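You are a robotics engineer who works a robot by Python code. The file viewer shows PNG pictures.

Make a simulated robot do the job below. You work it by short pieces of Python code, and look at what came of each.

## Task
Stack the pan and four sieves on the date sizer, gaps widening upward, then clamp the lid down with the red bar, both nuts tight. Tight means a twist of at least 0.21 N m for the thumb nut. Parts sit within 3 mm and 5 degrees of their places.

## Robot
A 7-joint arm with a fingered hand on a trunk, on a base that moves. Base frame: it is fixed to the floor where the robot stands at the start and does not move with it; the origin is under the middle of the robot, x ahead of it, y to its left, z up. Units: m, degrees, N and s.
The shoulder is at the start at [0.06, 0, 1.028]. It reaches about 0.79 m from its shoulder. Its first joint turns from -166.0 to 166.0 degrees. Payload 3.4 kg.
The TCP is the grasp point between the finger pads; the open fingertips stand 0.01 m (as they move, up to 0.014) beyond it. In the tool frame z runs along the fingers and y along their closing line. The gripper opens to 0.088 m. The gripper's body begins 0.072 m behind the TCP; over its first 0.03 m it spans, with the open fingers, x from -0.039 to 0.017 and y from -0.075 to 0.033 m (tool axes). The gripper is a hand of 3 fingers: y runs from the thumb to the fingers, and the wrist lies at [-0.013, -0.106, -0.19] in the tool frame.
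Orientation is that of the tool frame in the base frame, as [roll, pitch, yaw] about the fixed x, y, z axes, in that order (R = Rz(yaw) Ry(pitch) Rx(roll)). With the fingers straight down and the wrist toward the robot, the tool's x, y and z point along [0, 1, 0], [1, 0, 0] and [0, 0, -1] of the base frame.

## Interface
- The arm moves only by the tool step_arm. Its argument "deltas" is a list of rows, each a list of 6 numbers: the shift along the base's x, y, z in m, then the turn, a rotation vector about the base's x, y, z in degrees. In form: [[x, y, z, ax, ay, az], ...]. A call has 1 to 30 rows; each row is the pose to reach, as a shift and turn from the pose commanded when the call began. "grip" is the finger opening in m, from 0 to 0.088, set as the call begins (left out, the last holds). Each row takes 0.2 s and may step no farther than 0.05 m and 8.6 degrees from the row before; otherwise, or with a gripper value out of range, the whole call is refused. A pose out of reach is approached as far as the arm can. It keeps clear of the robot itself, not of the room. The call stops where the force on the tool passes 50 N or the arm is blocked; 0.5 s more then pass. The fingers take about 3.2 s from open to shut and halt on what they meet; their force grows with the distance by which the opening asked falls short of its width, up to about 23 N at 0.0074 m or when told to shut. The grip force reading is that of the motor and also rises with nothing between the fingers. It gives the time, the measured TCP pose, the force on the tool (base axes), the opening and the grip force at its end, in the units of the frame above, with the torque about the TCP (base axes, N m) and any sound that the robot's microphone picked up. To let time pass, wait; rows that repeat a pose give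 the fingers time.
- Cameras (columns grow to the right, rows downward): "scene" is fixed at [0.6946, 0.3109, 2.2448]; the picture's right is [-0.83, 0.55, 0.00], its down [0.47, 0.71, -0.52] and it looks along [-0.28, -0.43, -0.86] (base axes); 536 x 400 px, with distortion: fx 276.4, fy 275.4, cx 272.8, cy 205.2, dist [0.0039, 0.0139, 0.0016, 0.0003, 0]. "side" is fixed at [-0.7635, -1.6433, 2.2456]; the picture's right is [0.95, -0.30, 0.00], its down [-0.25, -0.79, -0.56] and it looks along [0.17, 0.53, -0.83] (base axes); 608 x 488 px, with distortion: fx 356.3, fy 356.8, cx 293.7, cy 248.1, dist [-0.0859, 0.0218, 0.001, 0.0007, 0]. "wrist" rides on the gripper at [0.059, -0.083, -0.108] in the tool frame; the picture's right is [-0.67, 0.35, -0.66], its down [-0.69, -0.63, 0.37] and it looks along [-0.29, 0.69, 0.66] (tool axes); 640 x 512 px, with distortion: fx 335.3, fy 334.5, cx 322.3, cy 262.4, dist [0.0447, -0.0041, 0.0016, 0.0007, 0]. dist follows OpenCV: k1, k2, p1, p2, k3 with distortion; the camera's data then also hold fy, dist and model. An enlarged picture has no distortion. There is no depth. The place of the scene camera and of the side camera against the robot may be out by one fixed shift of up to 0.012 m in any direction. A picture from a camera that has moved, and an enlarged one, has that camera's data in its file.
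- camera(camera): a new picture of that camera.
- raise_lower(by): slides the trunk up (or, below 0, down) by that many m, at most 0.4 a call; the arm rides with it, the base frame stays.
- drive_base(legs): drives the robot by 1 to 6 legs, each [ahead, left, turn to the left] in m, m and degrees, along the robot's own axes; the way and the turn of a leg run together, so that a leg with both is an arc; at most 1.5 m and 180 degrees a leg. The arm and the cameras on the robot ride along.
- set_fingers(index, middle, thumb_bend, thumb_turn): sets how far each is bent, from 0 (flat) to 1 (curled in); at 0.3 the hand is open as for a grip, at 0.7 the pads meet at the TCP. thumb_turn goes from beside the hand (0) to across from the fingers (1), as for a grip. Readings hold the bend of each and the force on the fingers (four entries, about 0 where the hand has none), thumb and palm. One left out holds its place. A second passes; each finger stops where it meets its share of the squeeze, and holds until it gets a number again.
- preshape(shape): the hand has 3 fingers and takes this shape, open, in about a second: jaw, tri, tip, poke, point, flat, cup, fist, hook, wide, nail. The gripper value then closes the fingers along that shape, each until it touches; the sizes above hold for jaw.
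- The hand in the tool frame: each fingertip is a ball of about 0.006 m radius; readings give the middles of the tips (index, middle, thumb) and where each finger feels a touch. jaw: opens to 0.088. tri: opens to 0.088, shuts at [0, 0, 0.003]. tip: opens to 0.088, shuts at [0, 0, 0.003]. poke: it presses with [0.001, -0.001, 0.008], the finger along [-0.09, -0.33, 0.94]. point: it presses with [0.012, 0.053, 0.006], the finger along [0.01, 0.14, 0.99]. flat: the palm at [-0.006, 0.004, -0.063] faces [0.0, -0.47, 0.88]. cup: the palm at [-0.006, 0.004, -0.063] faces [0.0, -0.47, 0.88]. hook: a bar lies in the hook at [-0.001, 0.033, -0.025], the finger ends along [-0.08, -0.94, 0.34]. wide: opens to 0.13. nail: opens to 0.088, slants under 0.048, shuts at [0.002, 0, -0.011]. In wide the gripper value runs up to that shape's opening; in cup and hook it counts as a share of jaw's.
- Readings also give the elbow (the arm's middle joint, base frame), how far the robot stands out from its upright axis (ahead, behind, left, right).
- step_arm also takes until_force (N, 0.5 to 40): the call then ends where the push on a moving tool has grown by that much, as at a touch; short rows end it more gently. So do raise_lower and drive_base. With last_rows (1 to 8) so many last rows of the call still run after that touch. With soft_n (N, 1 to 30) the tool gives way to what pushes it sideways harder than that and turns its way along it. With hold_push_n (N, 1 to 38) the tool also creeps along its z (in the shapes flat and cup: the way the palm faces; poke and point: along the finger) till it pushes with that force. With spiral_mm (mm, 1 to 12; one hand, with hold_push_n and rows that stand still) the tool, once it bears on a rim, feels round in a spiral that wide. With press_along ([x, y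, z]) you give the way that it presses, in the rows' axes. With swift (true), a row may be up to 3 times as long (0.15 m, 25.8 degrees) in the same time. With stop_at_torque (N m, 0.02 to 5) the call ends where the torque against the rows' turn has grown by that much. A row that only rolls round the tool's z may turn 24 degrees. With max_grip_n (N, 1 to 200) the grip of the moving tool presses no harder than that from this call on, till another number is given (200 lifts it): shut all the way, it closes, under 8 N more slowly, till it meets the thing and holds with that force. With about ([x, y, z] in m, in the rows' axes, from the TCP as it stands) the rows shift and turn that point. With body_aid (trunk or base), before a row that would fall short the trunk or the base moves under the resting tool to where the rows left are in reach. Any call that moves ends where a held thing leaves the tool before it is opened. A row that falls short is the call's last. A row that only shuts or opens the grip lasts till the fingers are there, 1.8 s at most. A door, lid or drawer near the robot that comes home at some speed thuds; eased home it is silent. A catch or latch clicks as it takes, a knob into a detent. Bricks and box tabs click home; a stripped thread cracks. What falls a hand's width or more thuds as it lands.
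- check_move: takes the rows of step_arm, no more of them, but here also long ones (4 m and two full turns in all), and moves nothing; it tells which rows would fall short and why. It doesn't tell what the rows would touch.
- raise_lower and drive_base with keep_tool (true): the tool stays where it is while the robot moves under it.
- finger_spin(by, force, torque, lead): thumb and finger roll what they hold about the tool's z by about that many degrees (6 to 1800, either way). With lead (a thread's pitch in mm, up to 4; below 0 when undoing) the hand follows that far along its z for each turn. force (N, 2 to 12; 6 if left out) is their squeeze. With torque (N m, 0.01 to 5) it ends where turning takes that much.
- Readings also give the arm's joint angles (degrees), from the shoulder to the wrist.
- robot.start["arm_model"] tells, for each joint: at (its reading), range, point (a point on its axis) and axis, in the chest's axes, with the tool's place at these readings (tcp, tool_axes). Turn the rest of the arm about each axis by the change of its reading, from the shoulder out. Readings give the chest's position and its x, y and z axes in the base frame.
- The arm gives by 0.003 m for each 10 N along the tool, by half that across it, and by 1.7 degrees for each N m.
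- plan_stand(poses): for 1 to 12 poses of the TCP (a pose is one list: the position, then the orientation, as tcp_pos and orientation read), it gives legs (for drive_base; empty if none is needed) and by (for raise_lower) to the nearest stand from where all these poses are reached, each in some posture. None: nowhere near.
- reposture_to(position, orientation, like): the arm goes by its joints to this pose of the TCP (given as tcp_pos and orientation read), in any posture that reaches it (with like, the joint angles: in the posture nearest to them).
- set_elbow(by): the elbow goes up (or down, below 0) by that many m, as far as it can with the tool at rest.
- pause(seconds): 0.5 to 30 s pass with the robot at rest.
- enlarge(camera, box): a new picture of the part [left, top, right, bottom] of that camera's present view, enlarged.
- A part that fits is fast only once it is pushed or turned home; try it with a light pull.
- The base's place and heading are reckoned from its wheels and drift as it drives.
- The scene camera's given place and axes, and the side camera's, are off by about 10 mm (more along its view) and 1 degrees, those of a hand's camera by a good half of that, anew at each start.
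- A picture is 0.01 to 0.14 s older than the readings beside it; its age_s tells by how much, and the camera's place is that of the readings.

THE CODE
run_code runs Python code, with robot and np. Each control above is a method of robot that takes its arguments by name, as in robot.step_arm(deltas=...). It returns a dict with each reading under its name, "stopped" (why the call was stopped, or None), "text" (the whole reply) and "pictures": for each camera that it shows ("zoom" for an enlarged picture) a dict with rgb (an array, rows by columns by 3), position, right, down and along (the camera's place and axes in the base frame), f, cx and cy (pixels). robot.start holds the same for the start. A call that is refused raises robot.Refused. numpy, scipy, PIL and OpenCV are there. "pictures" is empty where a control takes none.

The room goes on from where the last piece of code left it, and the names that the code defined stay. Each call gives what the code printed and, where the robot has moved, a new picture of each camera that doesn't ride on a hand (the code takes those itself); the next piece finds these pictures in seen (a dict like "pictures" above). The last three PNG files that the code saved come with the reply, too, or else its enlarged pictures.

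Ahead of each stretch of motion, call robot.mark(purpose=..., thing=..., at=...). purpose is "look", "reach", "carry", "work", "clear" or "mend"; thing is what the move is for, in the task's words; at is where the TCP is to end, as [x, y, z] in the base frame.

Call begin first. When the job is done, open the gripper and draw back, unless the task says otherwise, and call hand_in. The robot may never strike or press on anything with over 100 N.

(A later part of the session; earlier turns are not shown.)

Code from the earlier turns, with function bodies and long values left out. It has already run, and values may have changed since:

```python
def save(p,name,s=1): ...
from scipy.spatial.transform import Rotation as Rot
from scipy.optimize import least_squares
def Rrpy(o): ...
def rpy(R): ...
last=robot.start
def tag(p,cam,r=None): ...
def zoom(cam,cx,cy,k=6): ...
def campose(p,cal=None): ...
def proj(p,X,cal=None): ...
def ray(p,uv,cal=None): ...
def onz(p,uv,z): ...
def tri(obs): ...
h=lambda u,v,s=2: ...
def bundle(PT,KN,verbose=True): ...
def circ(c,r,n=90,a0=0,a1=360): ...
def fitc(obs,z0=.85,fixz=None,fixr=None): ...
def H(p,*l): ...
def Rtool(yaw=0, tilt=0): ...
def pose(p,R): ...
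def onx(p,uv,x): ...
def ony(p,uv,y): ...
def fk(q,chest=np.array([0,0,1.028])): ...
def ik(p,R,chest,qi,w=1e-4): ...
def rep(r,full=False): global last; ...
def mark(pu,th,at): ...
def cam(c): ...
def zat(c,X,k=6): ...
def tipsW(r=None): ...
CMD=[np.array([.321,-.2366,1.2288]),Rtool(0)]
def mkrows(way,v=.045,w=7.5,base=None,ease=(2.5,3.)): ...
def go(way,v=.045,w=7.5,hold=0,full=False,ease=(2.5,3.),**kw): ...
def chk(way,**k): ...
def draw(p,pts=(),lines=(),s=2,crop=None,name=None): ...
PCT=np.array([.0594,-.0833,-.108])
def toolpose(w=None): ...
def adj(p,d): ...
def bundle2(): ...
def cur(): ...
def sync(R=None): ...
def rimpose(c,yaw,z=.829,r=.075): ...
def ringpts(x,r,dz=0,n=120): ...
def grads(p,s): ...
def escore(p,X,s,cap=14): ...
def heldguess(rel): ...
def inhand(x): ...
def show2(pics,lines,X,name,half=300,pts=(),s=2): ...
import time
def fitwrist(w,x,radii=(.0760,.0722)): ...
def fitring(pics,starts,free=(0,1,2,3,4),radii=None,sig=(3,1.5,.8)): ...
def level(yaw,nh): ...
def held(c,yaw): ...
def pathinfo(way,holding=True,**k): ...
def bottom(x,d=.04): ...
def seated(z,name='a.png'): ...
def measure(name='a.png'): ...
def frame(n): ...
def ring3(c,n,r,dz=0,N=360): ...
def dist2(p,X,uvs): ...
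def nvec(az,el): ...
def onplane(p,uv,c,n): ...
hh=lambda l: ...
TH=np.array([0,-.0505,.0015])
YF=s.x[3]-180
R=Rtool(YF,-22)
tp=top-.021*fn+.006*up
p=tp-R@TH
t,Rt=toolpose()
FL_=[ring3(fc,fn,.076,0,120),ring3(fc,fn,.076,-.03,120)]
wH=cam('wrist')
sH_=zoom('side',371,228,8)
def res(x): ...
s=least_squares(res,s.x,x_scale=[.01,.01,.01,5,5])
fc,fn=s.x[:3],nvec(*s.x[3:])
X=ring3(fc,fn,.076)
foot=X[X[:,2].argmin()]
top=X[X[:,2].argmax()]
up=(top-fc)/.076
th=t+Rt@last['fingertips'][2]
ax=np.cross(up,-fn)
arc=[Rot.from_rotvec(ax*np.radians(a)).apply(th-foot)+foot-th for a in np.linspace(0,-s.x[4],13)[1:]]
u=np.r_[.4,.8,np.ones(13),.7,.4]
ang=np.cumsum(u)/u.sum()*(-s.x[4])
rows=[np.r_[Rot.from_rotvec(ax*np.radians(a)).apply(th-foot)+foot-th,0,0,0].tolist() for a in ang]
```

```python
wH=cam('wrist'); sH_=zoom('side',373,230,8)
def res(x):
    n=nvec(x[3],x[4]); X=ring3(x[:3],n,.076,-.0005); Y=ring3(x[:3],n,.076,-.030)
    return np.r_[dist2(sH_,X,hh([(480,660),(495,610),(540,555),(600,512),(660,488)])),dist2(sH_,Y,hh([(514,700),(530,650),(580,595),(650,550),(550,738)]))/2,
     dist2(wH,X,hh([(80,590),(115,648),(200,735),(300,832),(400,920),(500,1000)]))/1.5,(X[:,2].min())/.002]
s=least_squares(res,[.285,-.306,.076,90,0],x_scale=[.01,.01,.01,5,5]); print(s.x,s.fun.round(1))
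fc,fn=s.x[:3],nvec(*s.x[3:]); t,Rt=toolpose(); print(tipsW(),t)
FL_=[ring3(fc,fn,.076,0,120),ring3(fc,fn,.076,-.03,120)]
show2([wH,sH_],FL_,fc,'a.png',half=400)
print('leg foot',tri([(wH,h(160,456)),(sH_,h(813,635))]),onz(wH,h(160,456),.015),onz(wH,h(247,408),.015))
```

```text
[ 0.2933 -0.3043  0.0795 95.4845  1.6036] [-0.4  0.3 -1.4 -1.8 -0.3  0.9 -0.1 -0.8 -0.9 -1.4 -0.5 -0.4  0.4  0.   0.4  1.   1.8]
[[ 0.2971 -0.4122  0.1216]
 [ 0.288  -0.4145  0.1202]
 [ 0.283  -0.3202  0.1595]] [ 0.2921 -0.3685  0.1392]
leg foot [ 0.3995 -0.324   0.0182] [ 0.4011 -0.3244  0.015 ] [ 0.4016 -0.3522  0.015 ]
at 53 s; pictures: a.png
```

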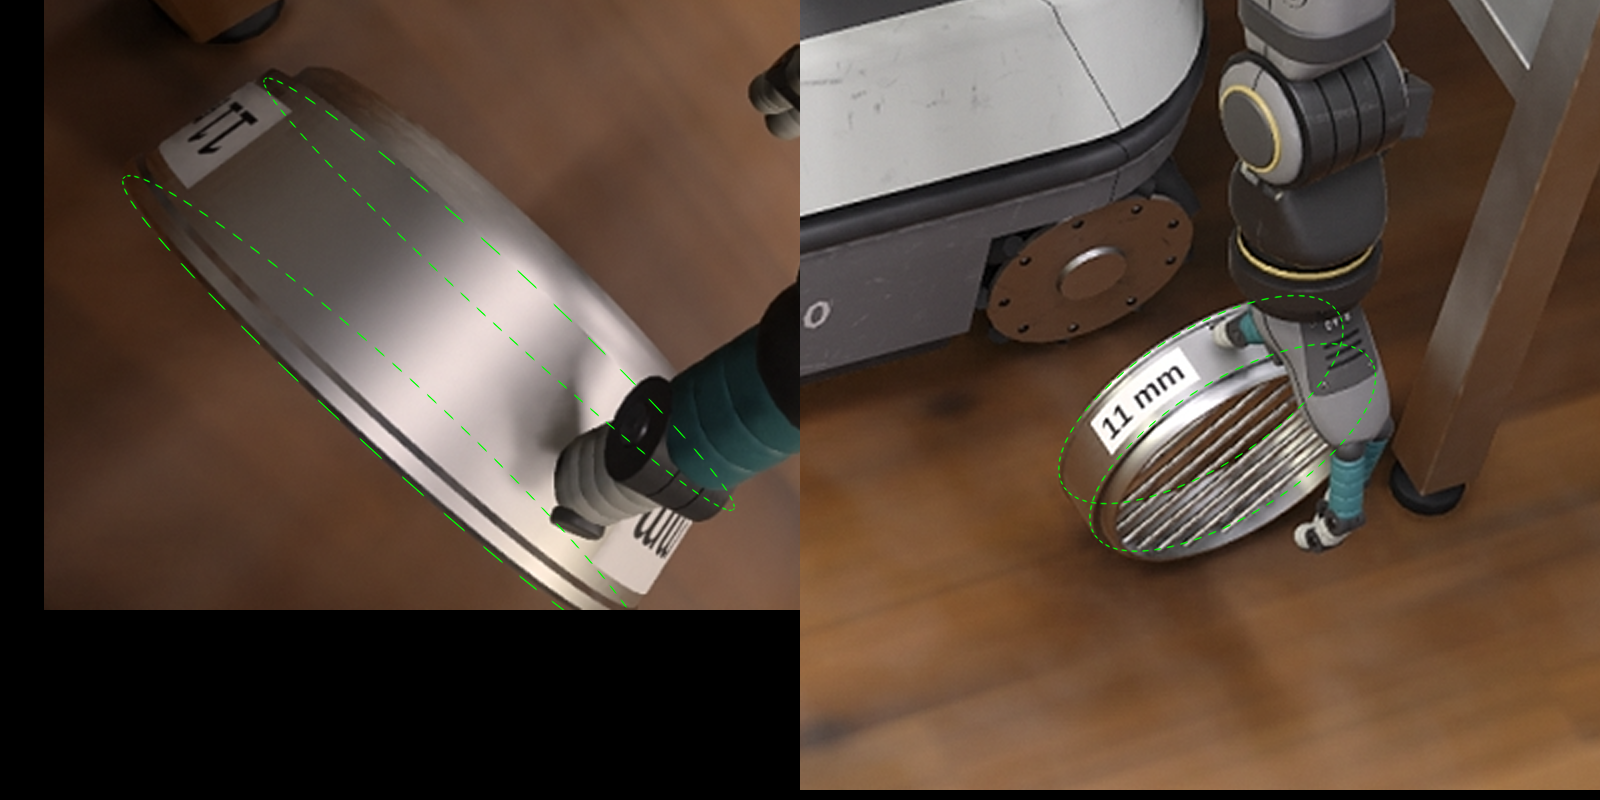

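```python
FT=np.array([-.007,.0505,.002])
def bythumb(q): return (np.array(q)-R@TH,R)
def byfing(q): return (np.array(q)-R@FT,R)
sync(R); print(CMD[0]+R@TH)
way=[bythumb([.286,-.305,.163]),bythumb([.288,-.288,.158]),bythumb([.288,-.287,.147]),bythumb([.290,-.305,.146]),bythumb([.291,-.318,.145])]
mark('mend','11 mm sieve',way[-1][0])
r=go(way,v=.007,ease=(1.5,1.5),hold=2); print(r['finger forces'],r.get('touch'))
save(cam('wrist'),'a.png',2); save(zoom('side',376,235,8),'b.png',2)
```

```text
[ 0.2839 -0.3218  0.1567]
t 56.0 stop None p [0.2988, -0.3635, 0.1309] o [-158.2, -0.1, 10.3] F [0.2, 0.7, -0.7] T [0.01, 0.04, -0.03] gap 0.0826 gf 0.0 q [70.0, 60.1, -2.6, 105.2, 7.6, -0.2, 1.3] {}
[0.0, 0.0, 0.0, 0.0, 0.1, 0.0] None
at 56 s; pictures: scene, side, a.png, b.png
```

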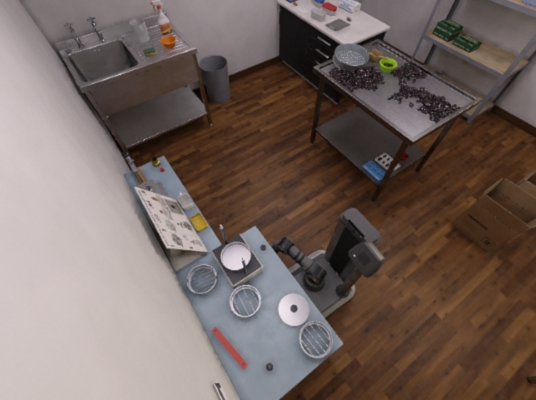

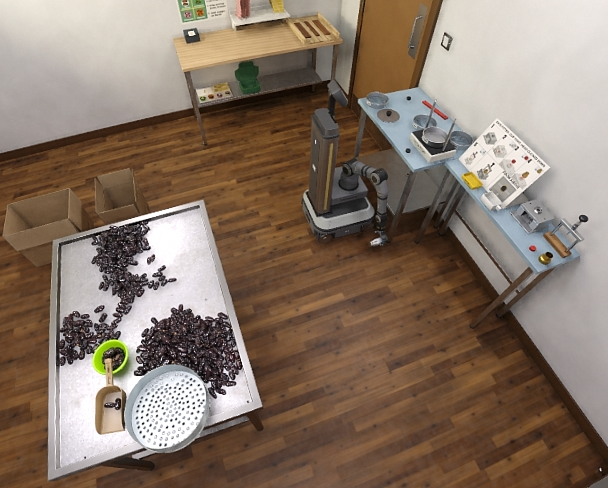

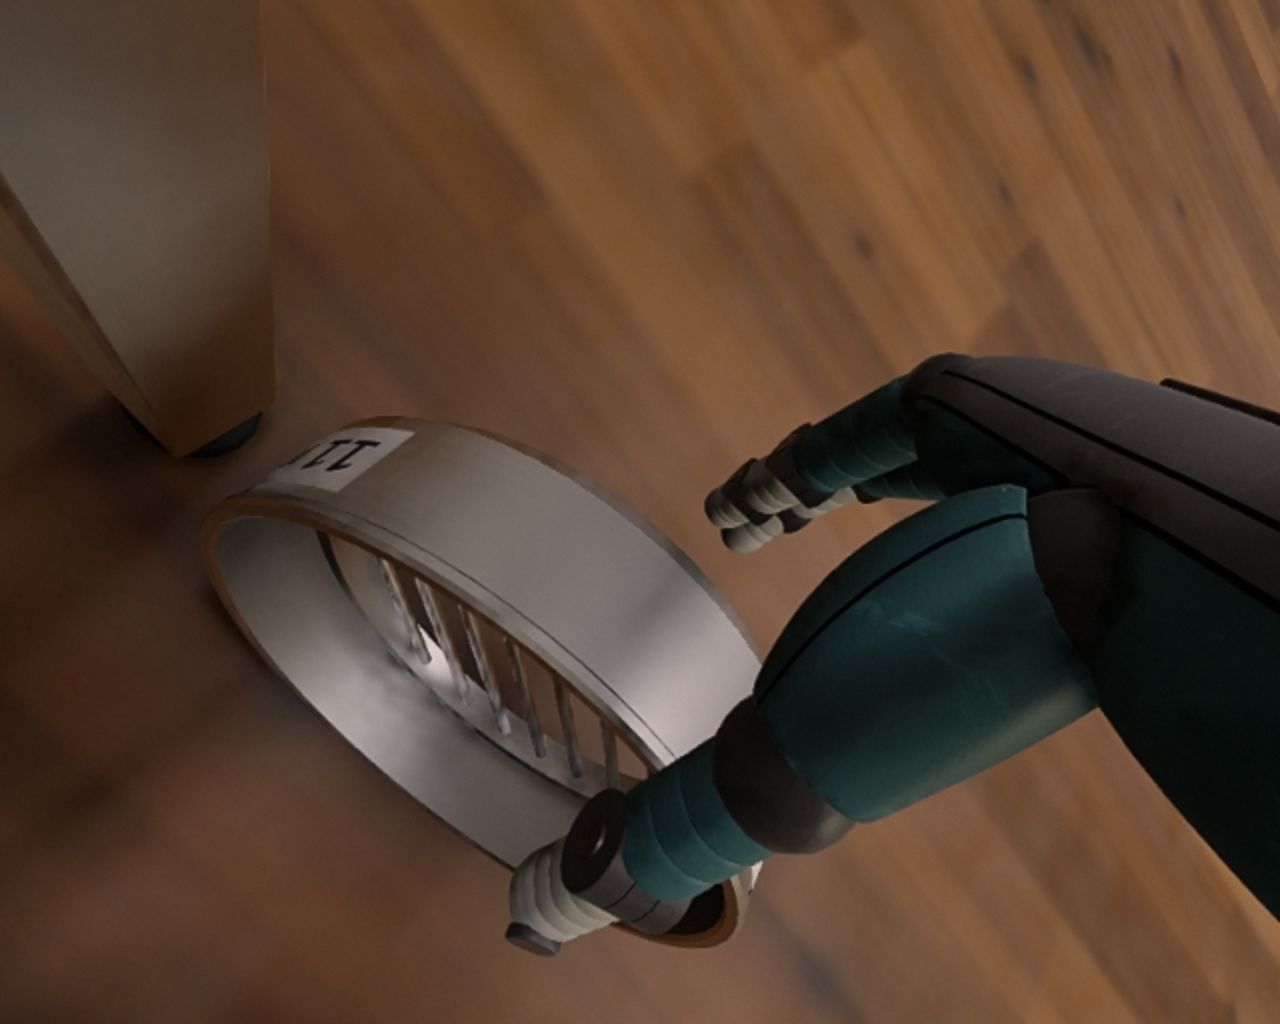

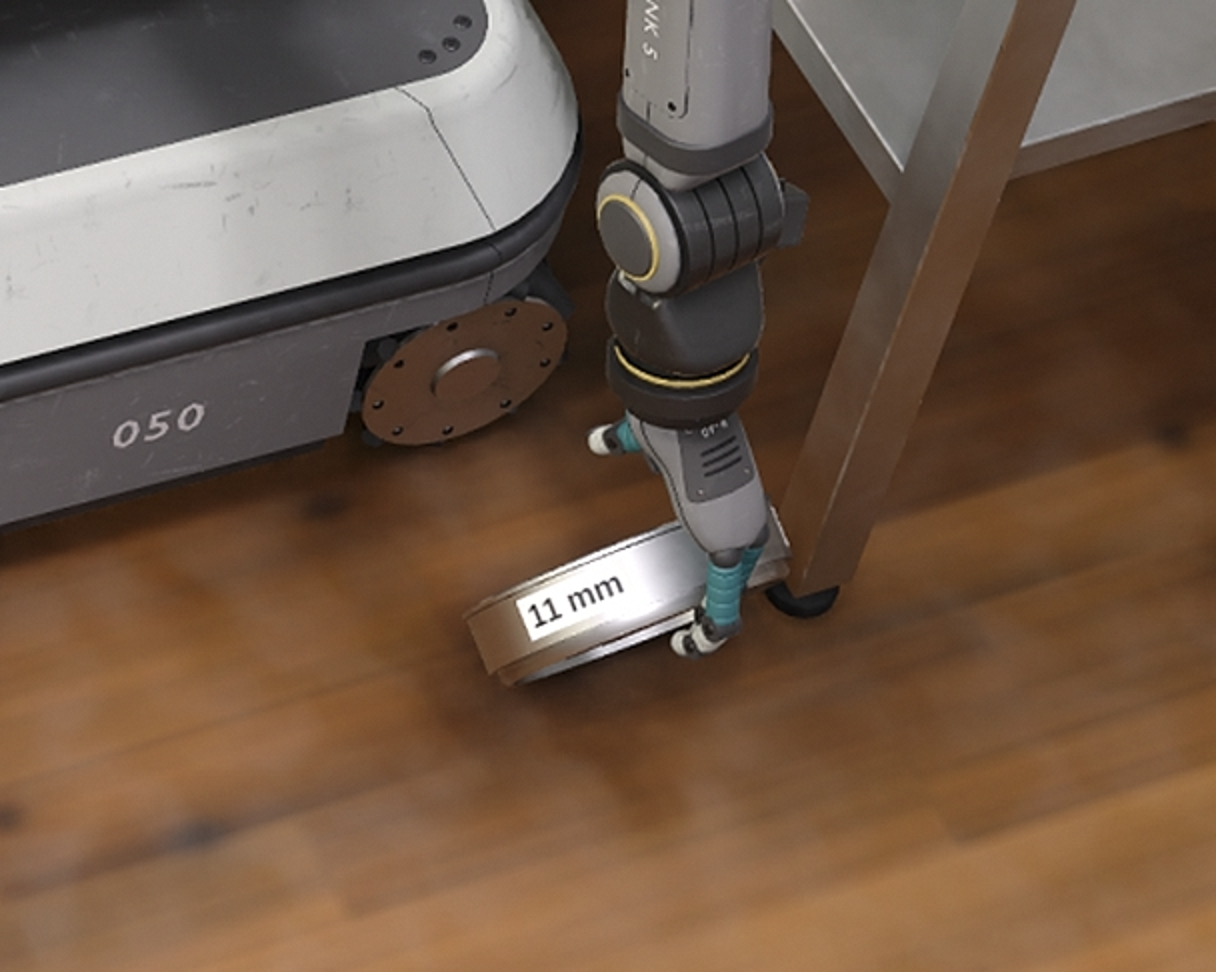

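```python
time.sleep(2)
wH=cam('wrist'); sH_=zoom('side',376,235,8); save(wH,'a.png',2); save(sH_,'b.png',2); print(tipsW())
way=[byfing([.298,-.421,.095]),byfing([.298,-.440,.068]),byfing([.298,-.455,.040]),byfing([.298,-.470,.020]),byfing([.298,-.505,.014])]
chk(way,v=.01)
```

```text
[[ 0.3048 -0.4089  0.1108]
 [ 0.2957 -0.4112  0.1094]
 [ 0.2907 -0.3169  0.1487]]
16 rows: every row is in reach
fingertips at the last pose, as now bent (base frame): [[0.303, -0.504, 0.017], [0.294, -0.505, 0.016], [0.289, -0.412, 0.055]]
at 56 s; pictures: scene, side, a.png, b.png
```

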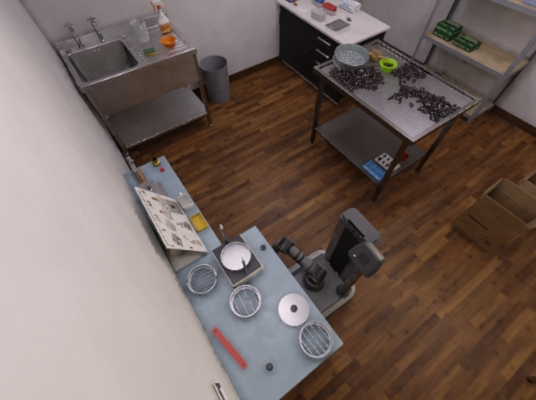

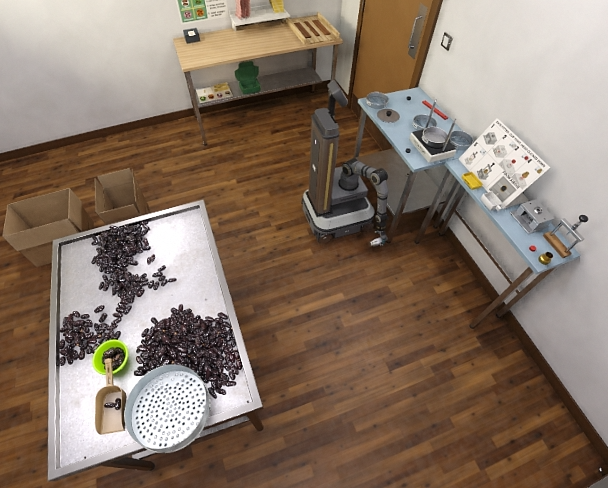

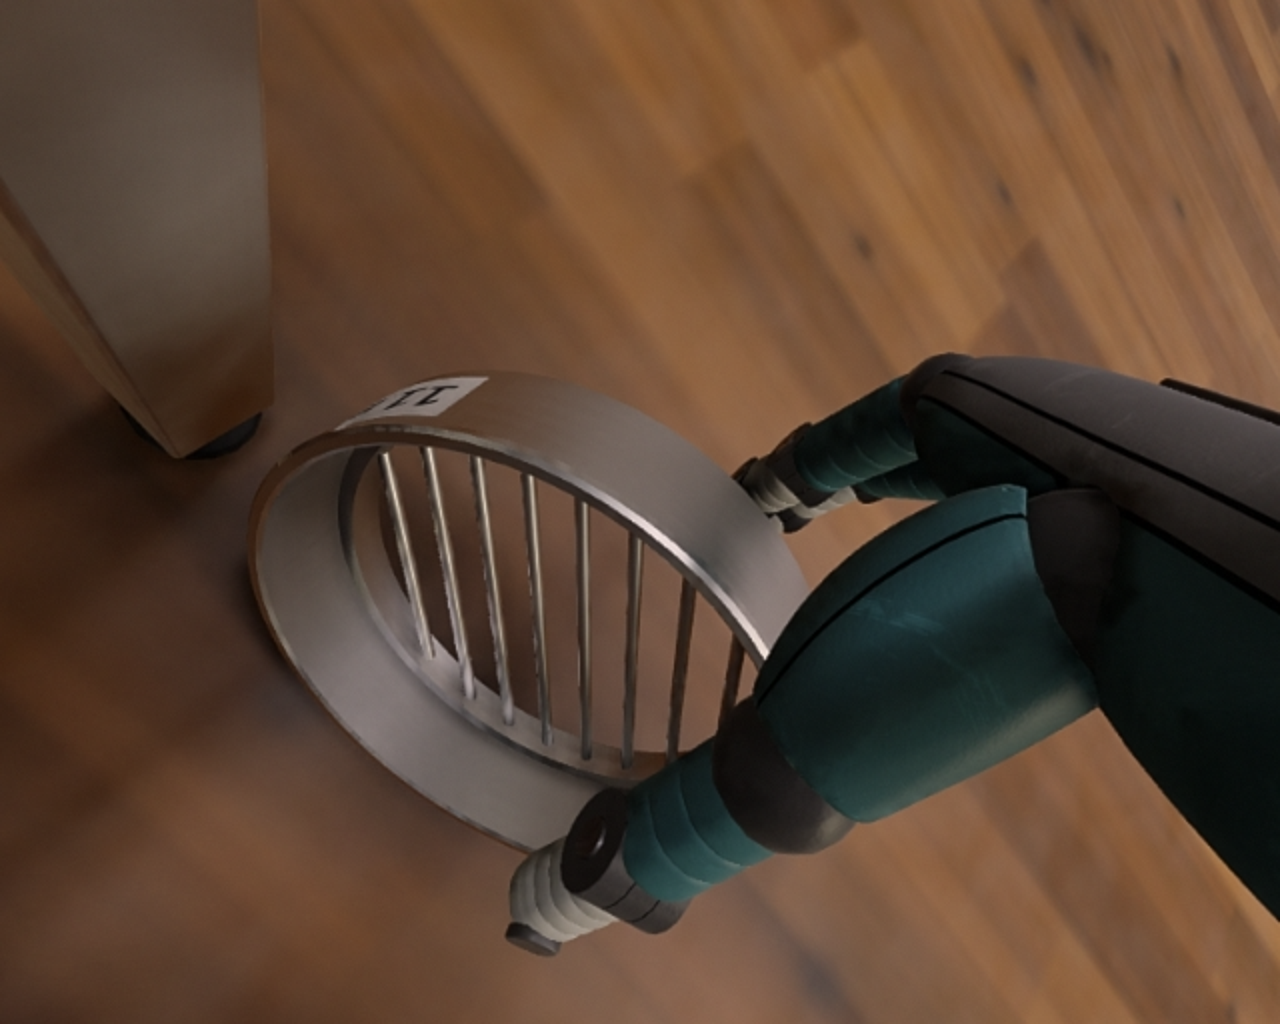

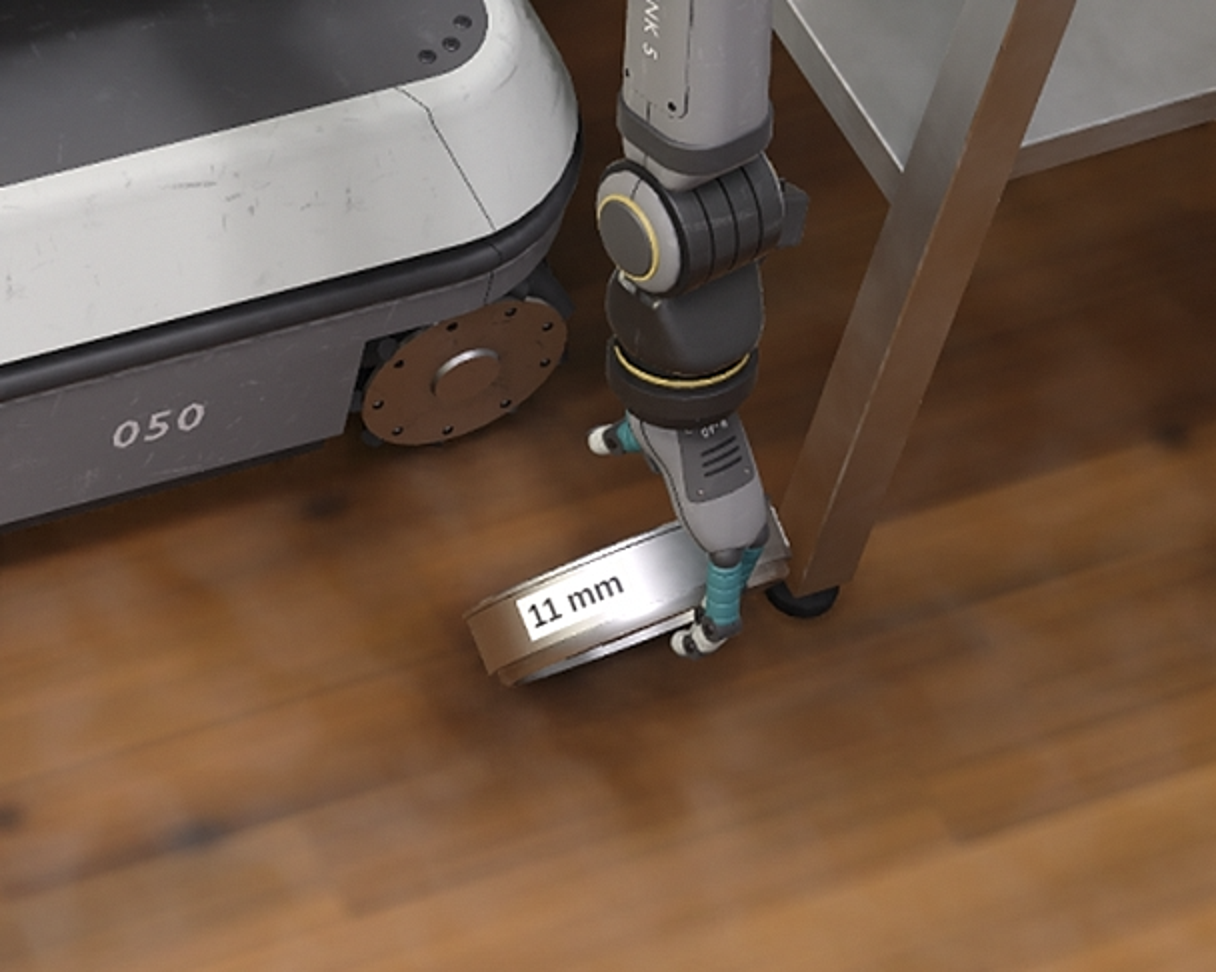

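```python
mark('mend','11 mm sieve',way[-1][0])
r=go(way,v=.009,ease=(4,2),hold=2,full=True)
wH=cam('wrist'); sH_=zoom('side',378,243,8); save(wH,'a.png',2); save(sH_,'b.png',2)
```

```text
t: 60.3
tcp_pos: [0.2966, -0.4585, 0.0367]
orientation: [-158.2, -0.1, 10.3]
ft_force: [0.4, 0.0, 0.1]
mean force: [-0.16, -0.24, 0.32]
torque: [0.01, 0.03, -0.03]
finger_gap: 0.0818
gripper_force: 0.0
shape: jaw
bend: [0.31, 0.3, 0.35, 0.97]
finger forces: [0.1, 0.1, 0.0, 0.0, 0.0, 0.0]
fingertips: [[0.005, 0.0476, 0.0029], [-0.0099, 0.0512, 0.0044], [0.0004, -0.0505, 0.001]]
joint angles: [74.3, 89.9, -3.2, 60.0, 6.4, 15.2, 0.1]
elbow: [0.242, -0.2502, 0.5032]
joints allow a turn about the tool's z of: [50.0, -40.0]
trunk travel left (down, up): [-0.011, 0.579]
robot x, y, heading: [0.1141, 0.0027, -0.1]
stands out: [0.251, 0.249, 0.238, 0.532]
chest position: [0.1126, -0.0005, 0.5383]
chest axes: [[1.0, 0.0023, 0.0006], [-0.0023, 1.0, 0.0004], [-0.0006, -0.0004, 1.0]]
at 60 s; pictures: scene, side, a.png, b.png
```

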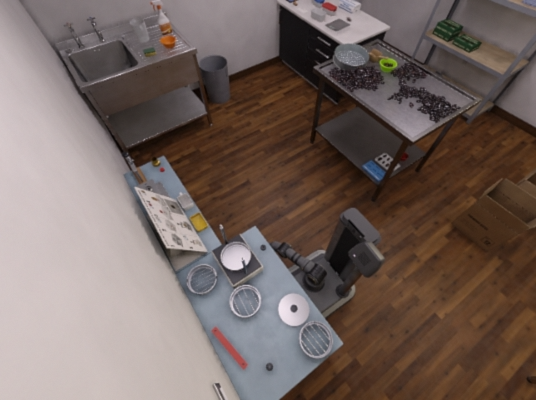

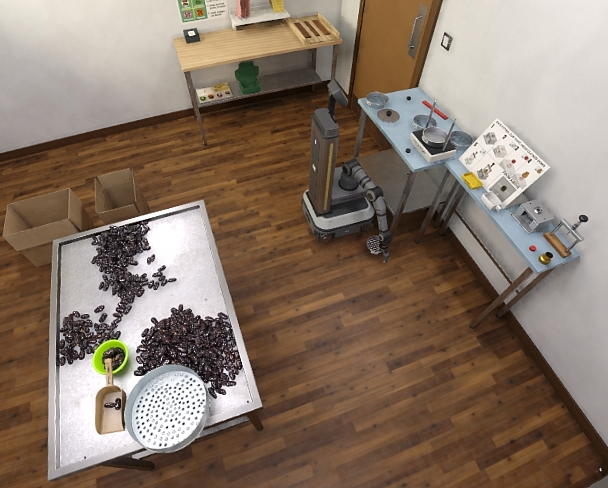

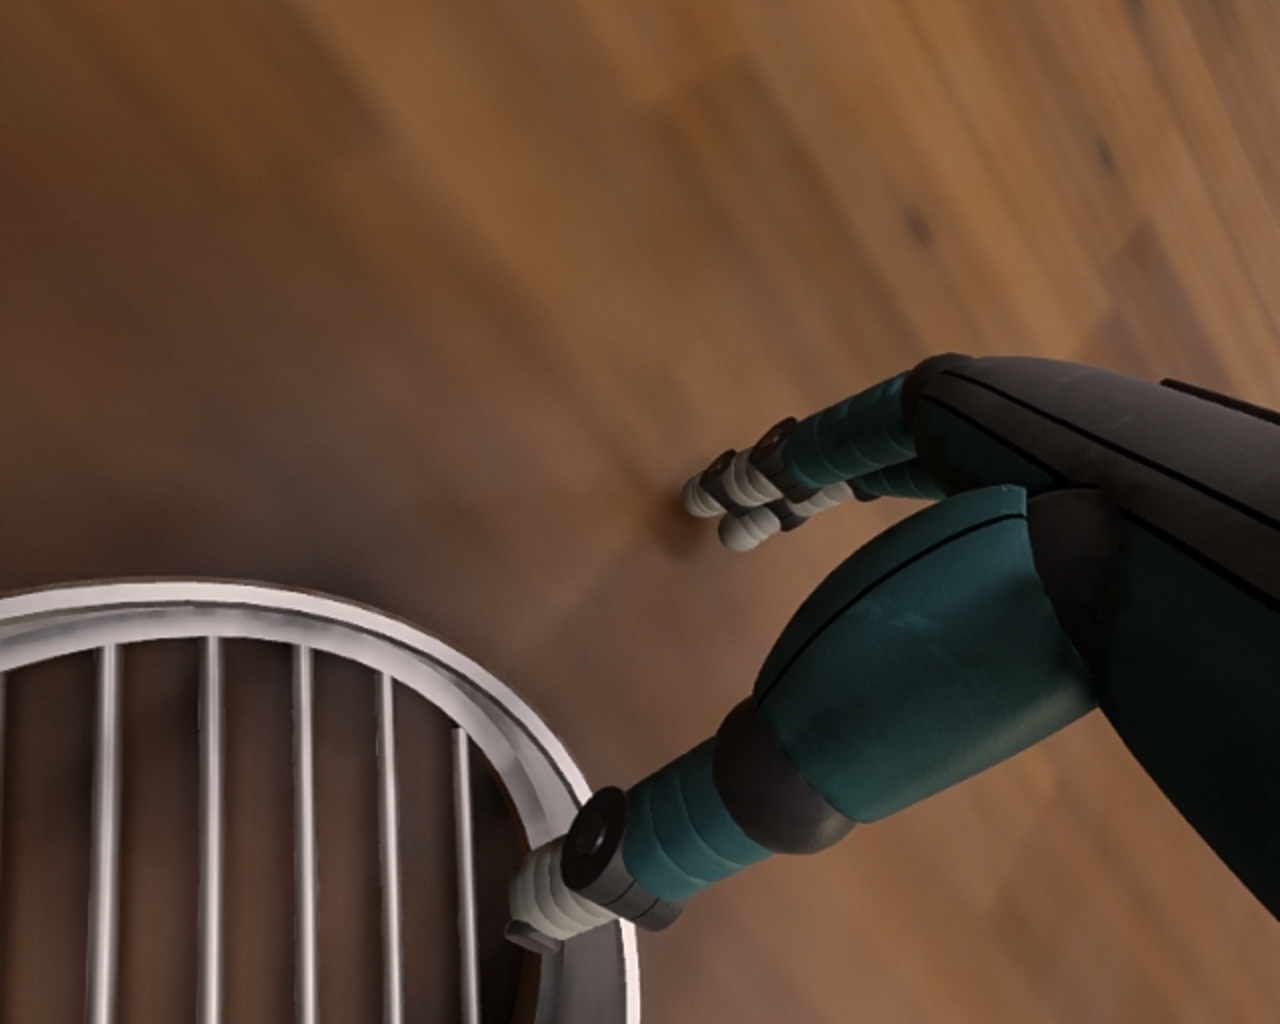

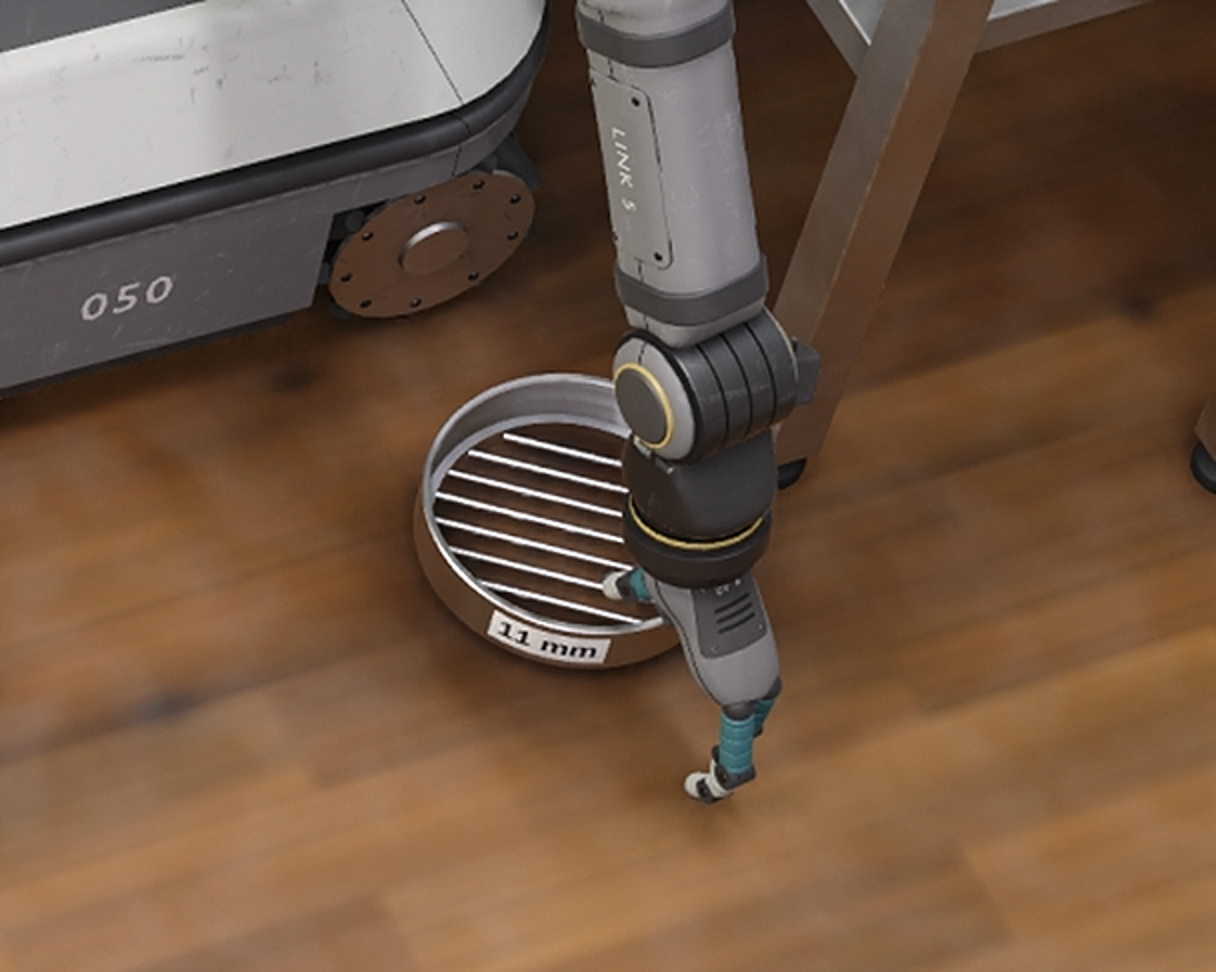

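```python
wH=cam('wrist'); sH_=zoom('side',378,243,8)
ob=H(wH,(0,592),(180,576),(340,593),(460,648),(550,728),(632,920),(641,1000))
c1,e=fitc(ob,fixz=.04,fixr=.076,z0=.04); print(c1,e)
c2,e=fitc(H(sH_,(560,373),(470,400),(422,490),(450,568),(510,615),(600,636)),fixz=.04,fixr=.076,z0=.04); print(c2,e)
bars=[((110,655),(101,1010)),((212,645),(209,1010)),((303,655),(307,1010)),((386,680),(394,1010)),((460,738),(471,1010))]
BB=np.array([[onz(wH,h(*u),.006) for u in b] for b in bars]); d=(BB[:,0]-BB[:,1]).sum(0); d/=np.linalg.norm(d); nb=np.array([d[1],-d[0],0])
print('bar heading',np.degrees(np.arctan2(d[1],d[0])),'offsets',(BB-np.r_[c1[:2],0])@nb)
print('bar dia',np.linalg.norm(onz(wH,h(197,900),.006)-onz(wH,h(222,900),.006)))
a_,b_=onz(sH_,h(440,521),.006),onz(sH_,h(625,563),.006); print(np.degrees(np.arctan2(*(b_-a_)[[1,0]])),(a_-np.r_[c2[:2],0])@nb)
draw(wH,[],[circ([*c1[:2],.04],.076),circ([*c1[:2],.012],.066)],name='a.png');
```

```text
[ 0.3027 -0.3545  0.04    0.07  ] 0.0002772579018482883
[ 0.2976 -0.3542  0.04    0.07  ] 0.000609402355836169
bar heading -35.30499398175532 offsets [[-0.0069 -0.007 ]
 [ 0.0079  0.0077]
 [ 0.0228  0.0229]
 [ 0.038   0.038 ]
 [ 0.0527  0.0529]]
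bar dia 0.0038689452676257336
-33.672364304548516 0.005526600490994638
at 62 s; pictures: a.png
```

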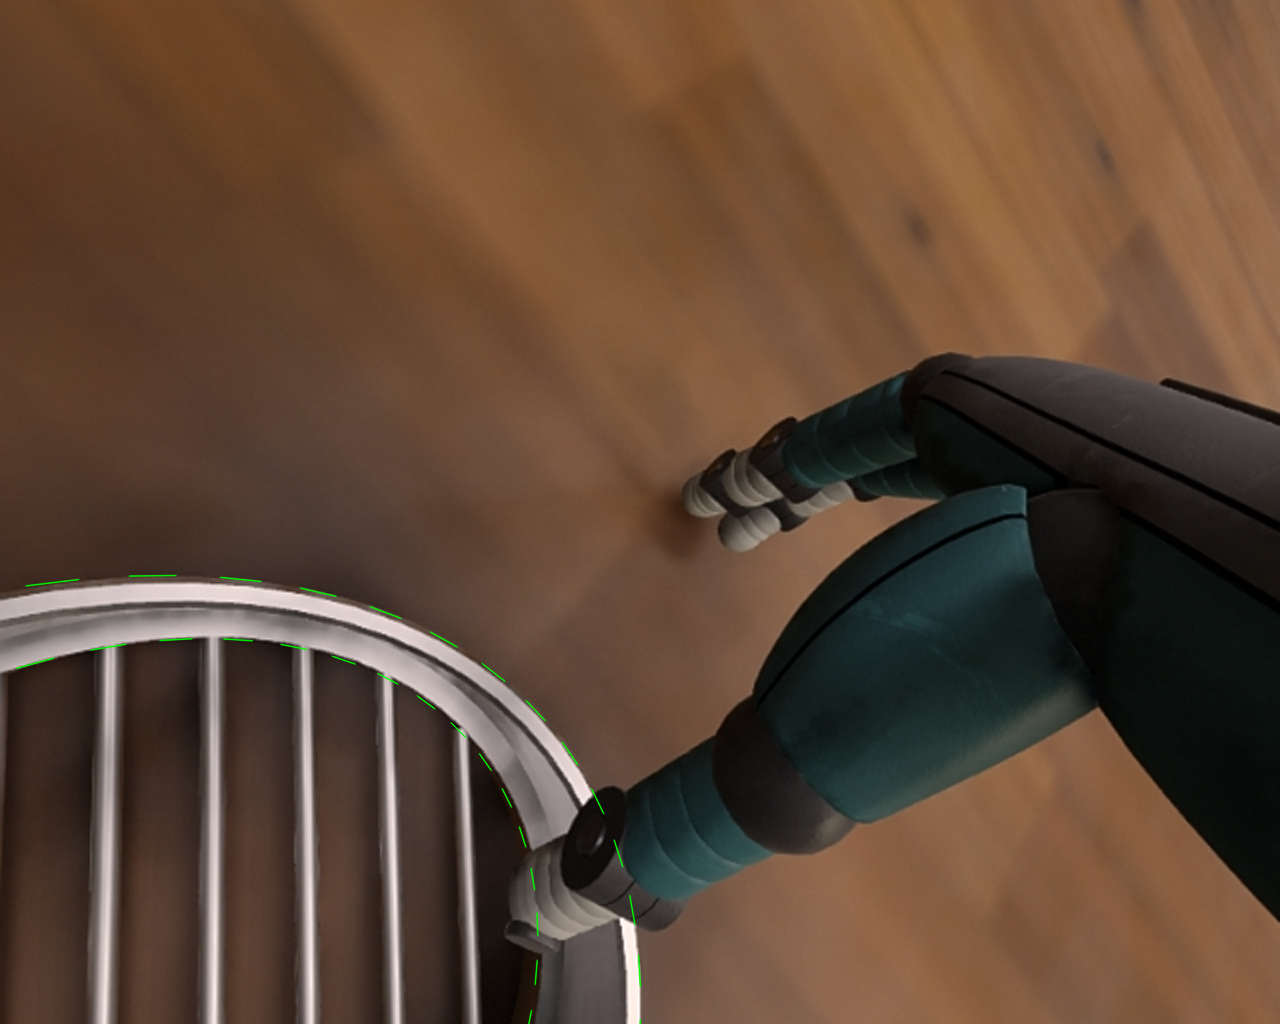

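```python
cF_=c1[:2]+nb[:2]*.0004; YB=54.7
sync(R)
way=[([.295,-.45,.075],Rtool(-70,-15)),([.29,-.40,.09],Rtool(-20,-5)),([*cF_,.06],Rtool(40,0)),([*cF_,.03],Rtool(YB,0)),([*cF_,.005],Rtool(YB,0))]
rows=mkrows(way,v=.04,w=8)
for d_ in rows[::2]:
    p=CMD[0]+d_[:3]; Rm=Rot.from_rotvec(d_[3:],degrees=True).as_matrix()@CMD[1]; print(p,'cam',p+Rm@PCT,'wrist',p+Rm@[-.013,-.106,-.19])
chk(way,v=.04,w=8)
```

```text
[ 0.2968 -0.4562  0.0483] cam [ 0.3458 -0.403   0.1783] wrist [ 0.2765 -0.425   0.2631]
[ 0.2942 -0.4456  0.0783] cam [ 0.3243 -0.3702  0.203 ] wrist [ 0.2572 -0.3981  0.2878]
[ 0.2921 -0.4299  0.0854] cam [ 0.2954 -0.3431  0.2062] wrist [ 0.2343 -0.3836  0.2904]
[ 0.2905 -0.4135  0.089 ] cam [ 0.2657 -0.3252  0.2062] wrist [ 0.2144 -0.3781  0.2902]
[ 0.29   -0.3985  0.09  ] cam [ 0.2386 -0.3189  0.2046] wrist [ 0.2009 -0.3827  0.2882]
[ 0.2926 -0.3832  0.0872] cam [ 0.2183 -0.3209  0.2   ] wrist [ 0.1971 -0.3928  0.2828]
[ 0.2972 -0.3682  0.0801] cam [ 0.2061 -0.3294  0.1912] wrist [ 0.2032 -0.4052  0.2732]
[ 0.3014 -0.3574  0.0695] cam [ 0.201  -0.3458  0.1787] wrist [ 0.2171 -0.4203  0.2604]
[ 0.3025 -0.3548  0.0552] cam [ 0.2013 -0.371   0.1631] wrist [ 0.2359 -0.4385  0.2451]
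[ 0.3025 -0.3548  0.0182] cam [ 0.2059 -0.3885  0.1262] wrist [ 0.2519 -0.4488  0.2082]
20 rows: every row is in reach
fingertips at the last pose, as now bent (base frame): [[0.326, -0.312, 0.003], [0.34, -0.318, 0.002], [0.273, -0.395, 0.005]]
at 64 s; pictures: scene, side
```

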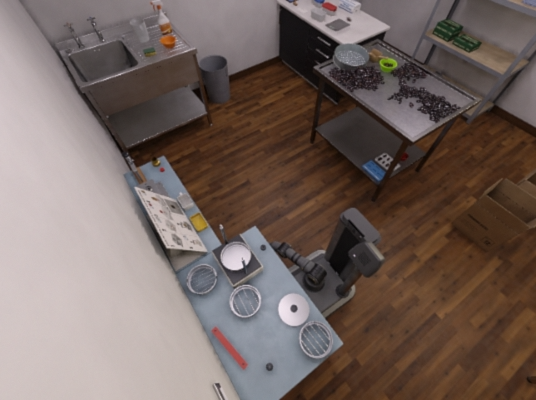

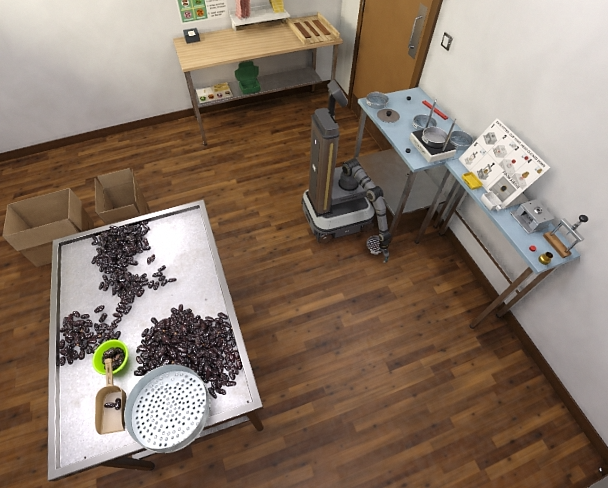

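```python
mark('mend','11 mm sieve',[*cF_,.008])
way=[([.295,-.453,.078],Rtool(-72,-15)),([.29,-.40,.09],Rtool(-20,-5)),([*cF_,.065],Rtool(40,1)),([*cF_,.028],Rtool(YB,1))]
r=go(way,v=.04,w=8,grip=.077,full=True)
def sievelines(c,zb,heading,offs,R_=.066):
    a=np.radians(heading); d=np.array([np.cos(a),np.sin(a),0]); n=np.array([-d[1],d[0],0]); o=np.r_[c[:2],zb+.006]
    return [circ([c[0],c[1],zb+.04],.076)]+[np.linspace(o+n*k-d*np.sqrt(R_**2-k*k),o+n*k+d*np.sqrt(R_**2-k*k),24) for k in offs]
O11=np.arange(-.0525,.06,.015)
t,Rt=toolpose(); print(t,CMD[0],rpy(Rt))
SL=sievelines(cF_,0,-35.3,O11); wH=cam('wrist')
draw(wH,t+np.array(r['fingertips'])@Rt.T,SL,name='a.png'); draw(zoom('side',378,243,8),[],SL,name='b.png');
```

```text
t: 68.9
tcp_pos: [0.3022, -0.3531, 0.0292]
orientation: [178.8, 0.2, 144.6]
ft_force: [0.2, 1.1, -0.9]
torque: [0.02, 0.02, 0.02]
finger_gap: 0.079
gripper_force: 0.0
shape: jaw
bend: [0.36, 0.35, 0.35, 0.98]
finger forces: [0.1, 0.0, 0.0, 0.0, 0.0, 0.0]
fingertips: [[0.0042, 0.0409, 0.0051], [-0.0088, 0.0454, 0.0033], [0.0001, -0.0448, 0.0024]]
joint angles: [101.8, 112.3, 50.5, 41.5, -37.5, 69.2, -133.2]
elbow: [0.1504, -0.2332, 0.4176]
joints allow a turn about the tool's z of: [120.0, -20.0]
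trunk travel left (down, up): [-0.011, 0.579]
robot x, y, heading: [0.1141, 0.0027, -0.1]
stands out: [0.249, 0.249, 0.238, 0.501]
chest position: [0.1115, -0.0006, 0.537]
chest axes: [[1.0, 0.0023, 0.0008], [-0.0023, 1.0, 0.0004], [-0.0008, -0.0004, 1.0]]
[ 0.301  -0.3536  0.028 ] [ 0.3025 -0.3548  0.028 ] [178.8243  -0.0679 144.7675]
at 69 s; pictures: scene, side, a.png, b.png
```

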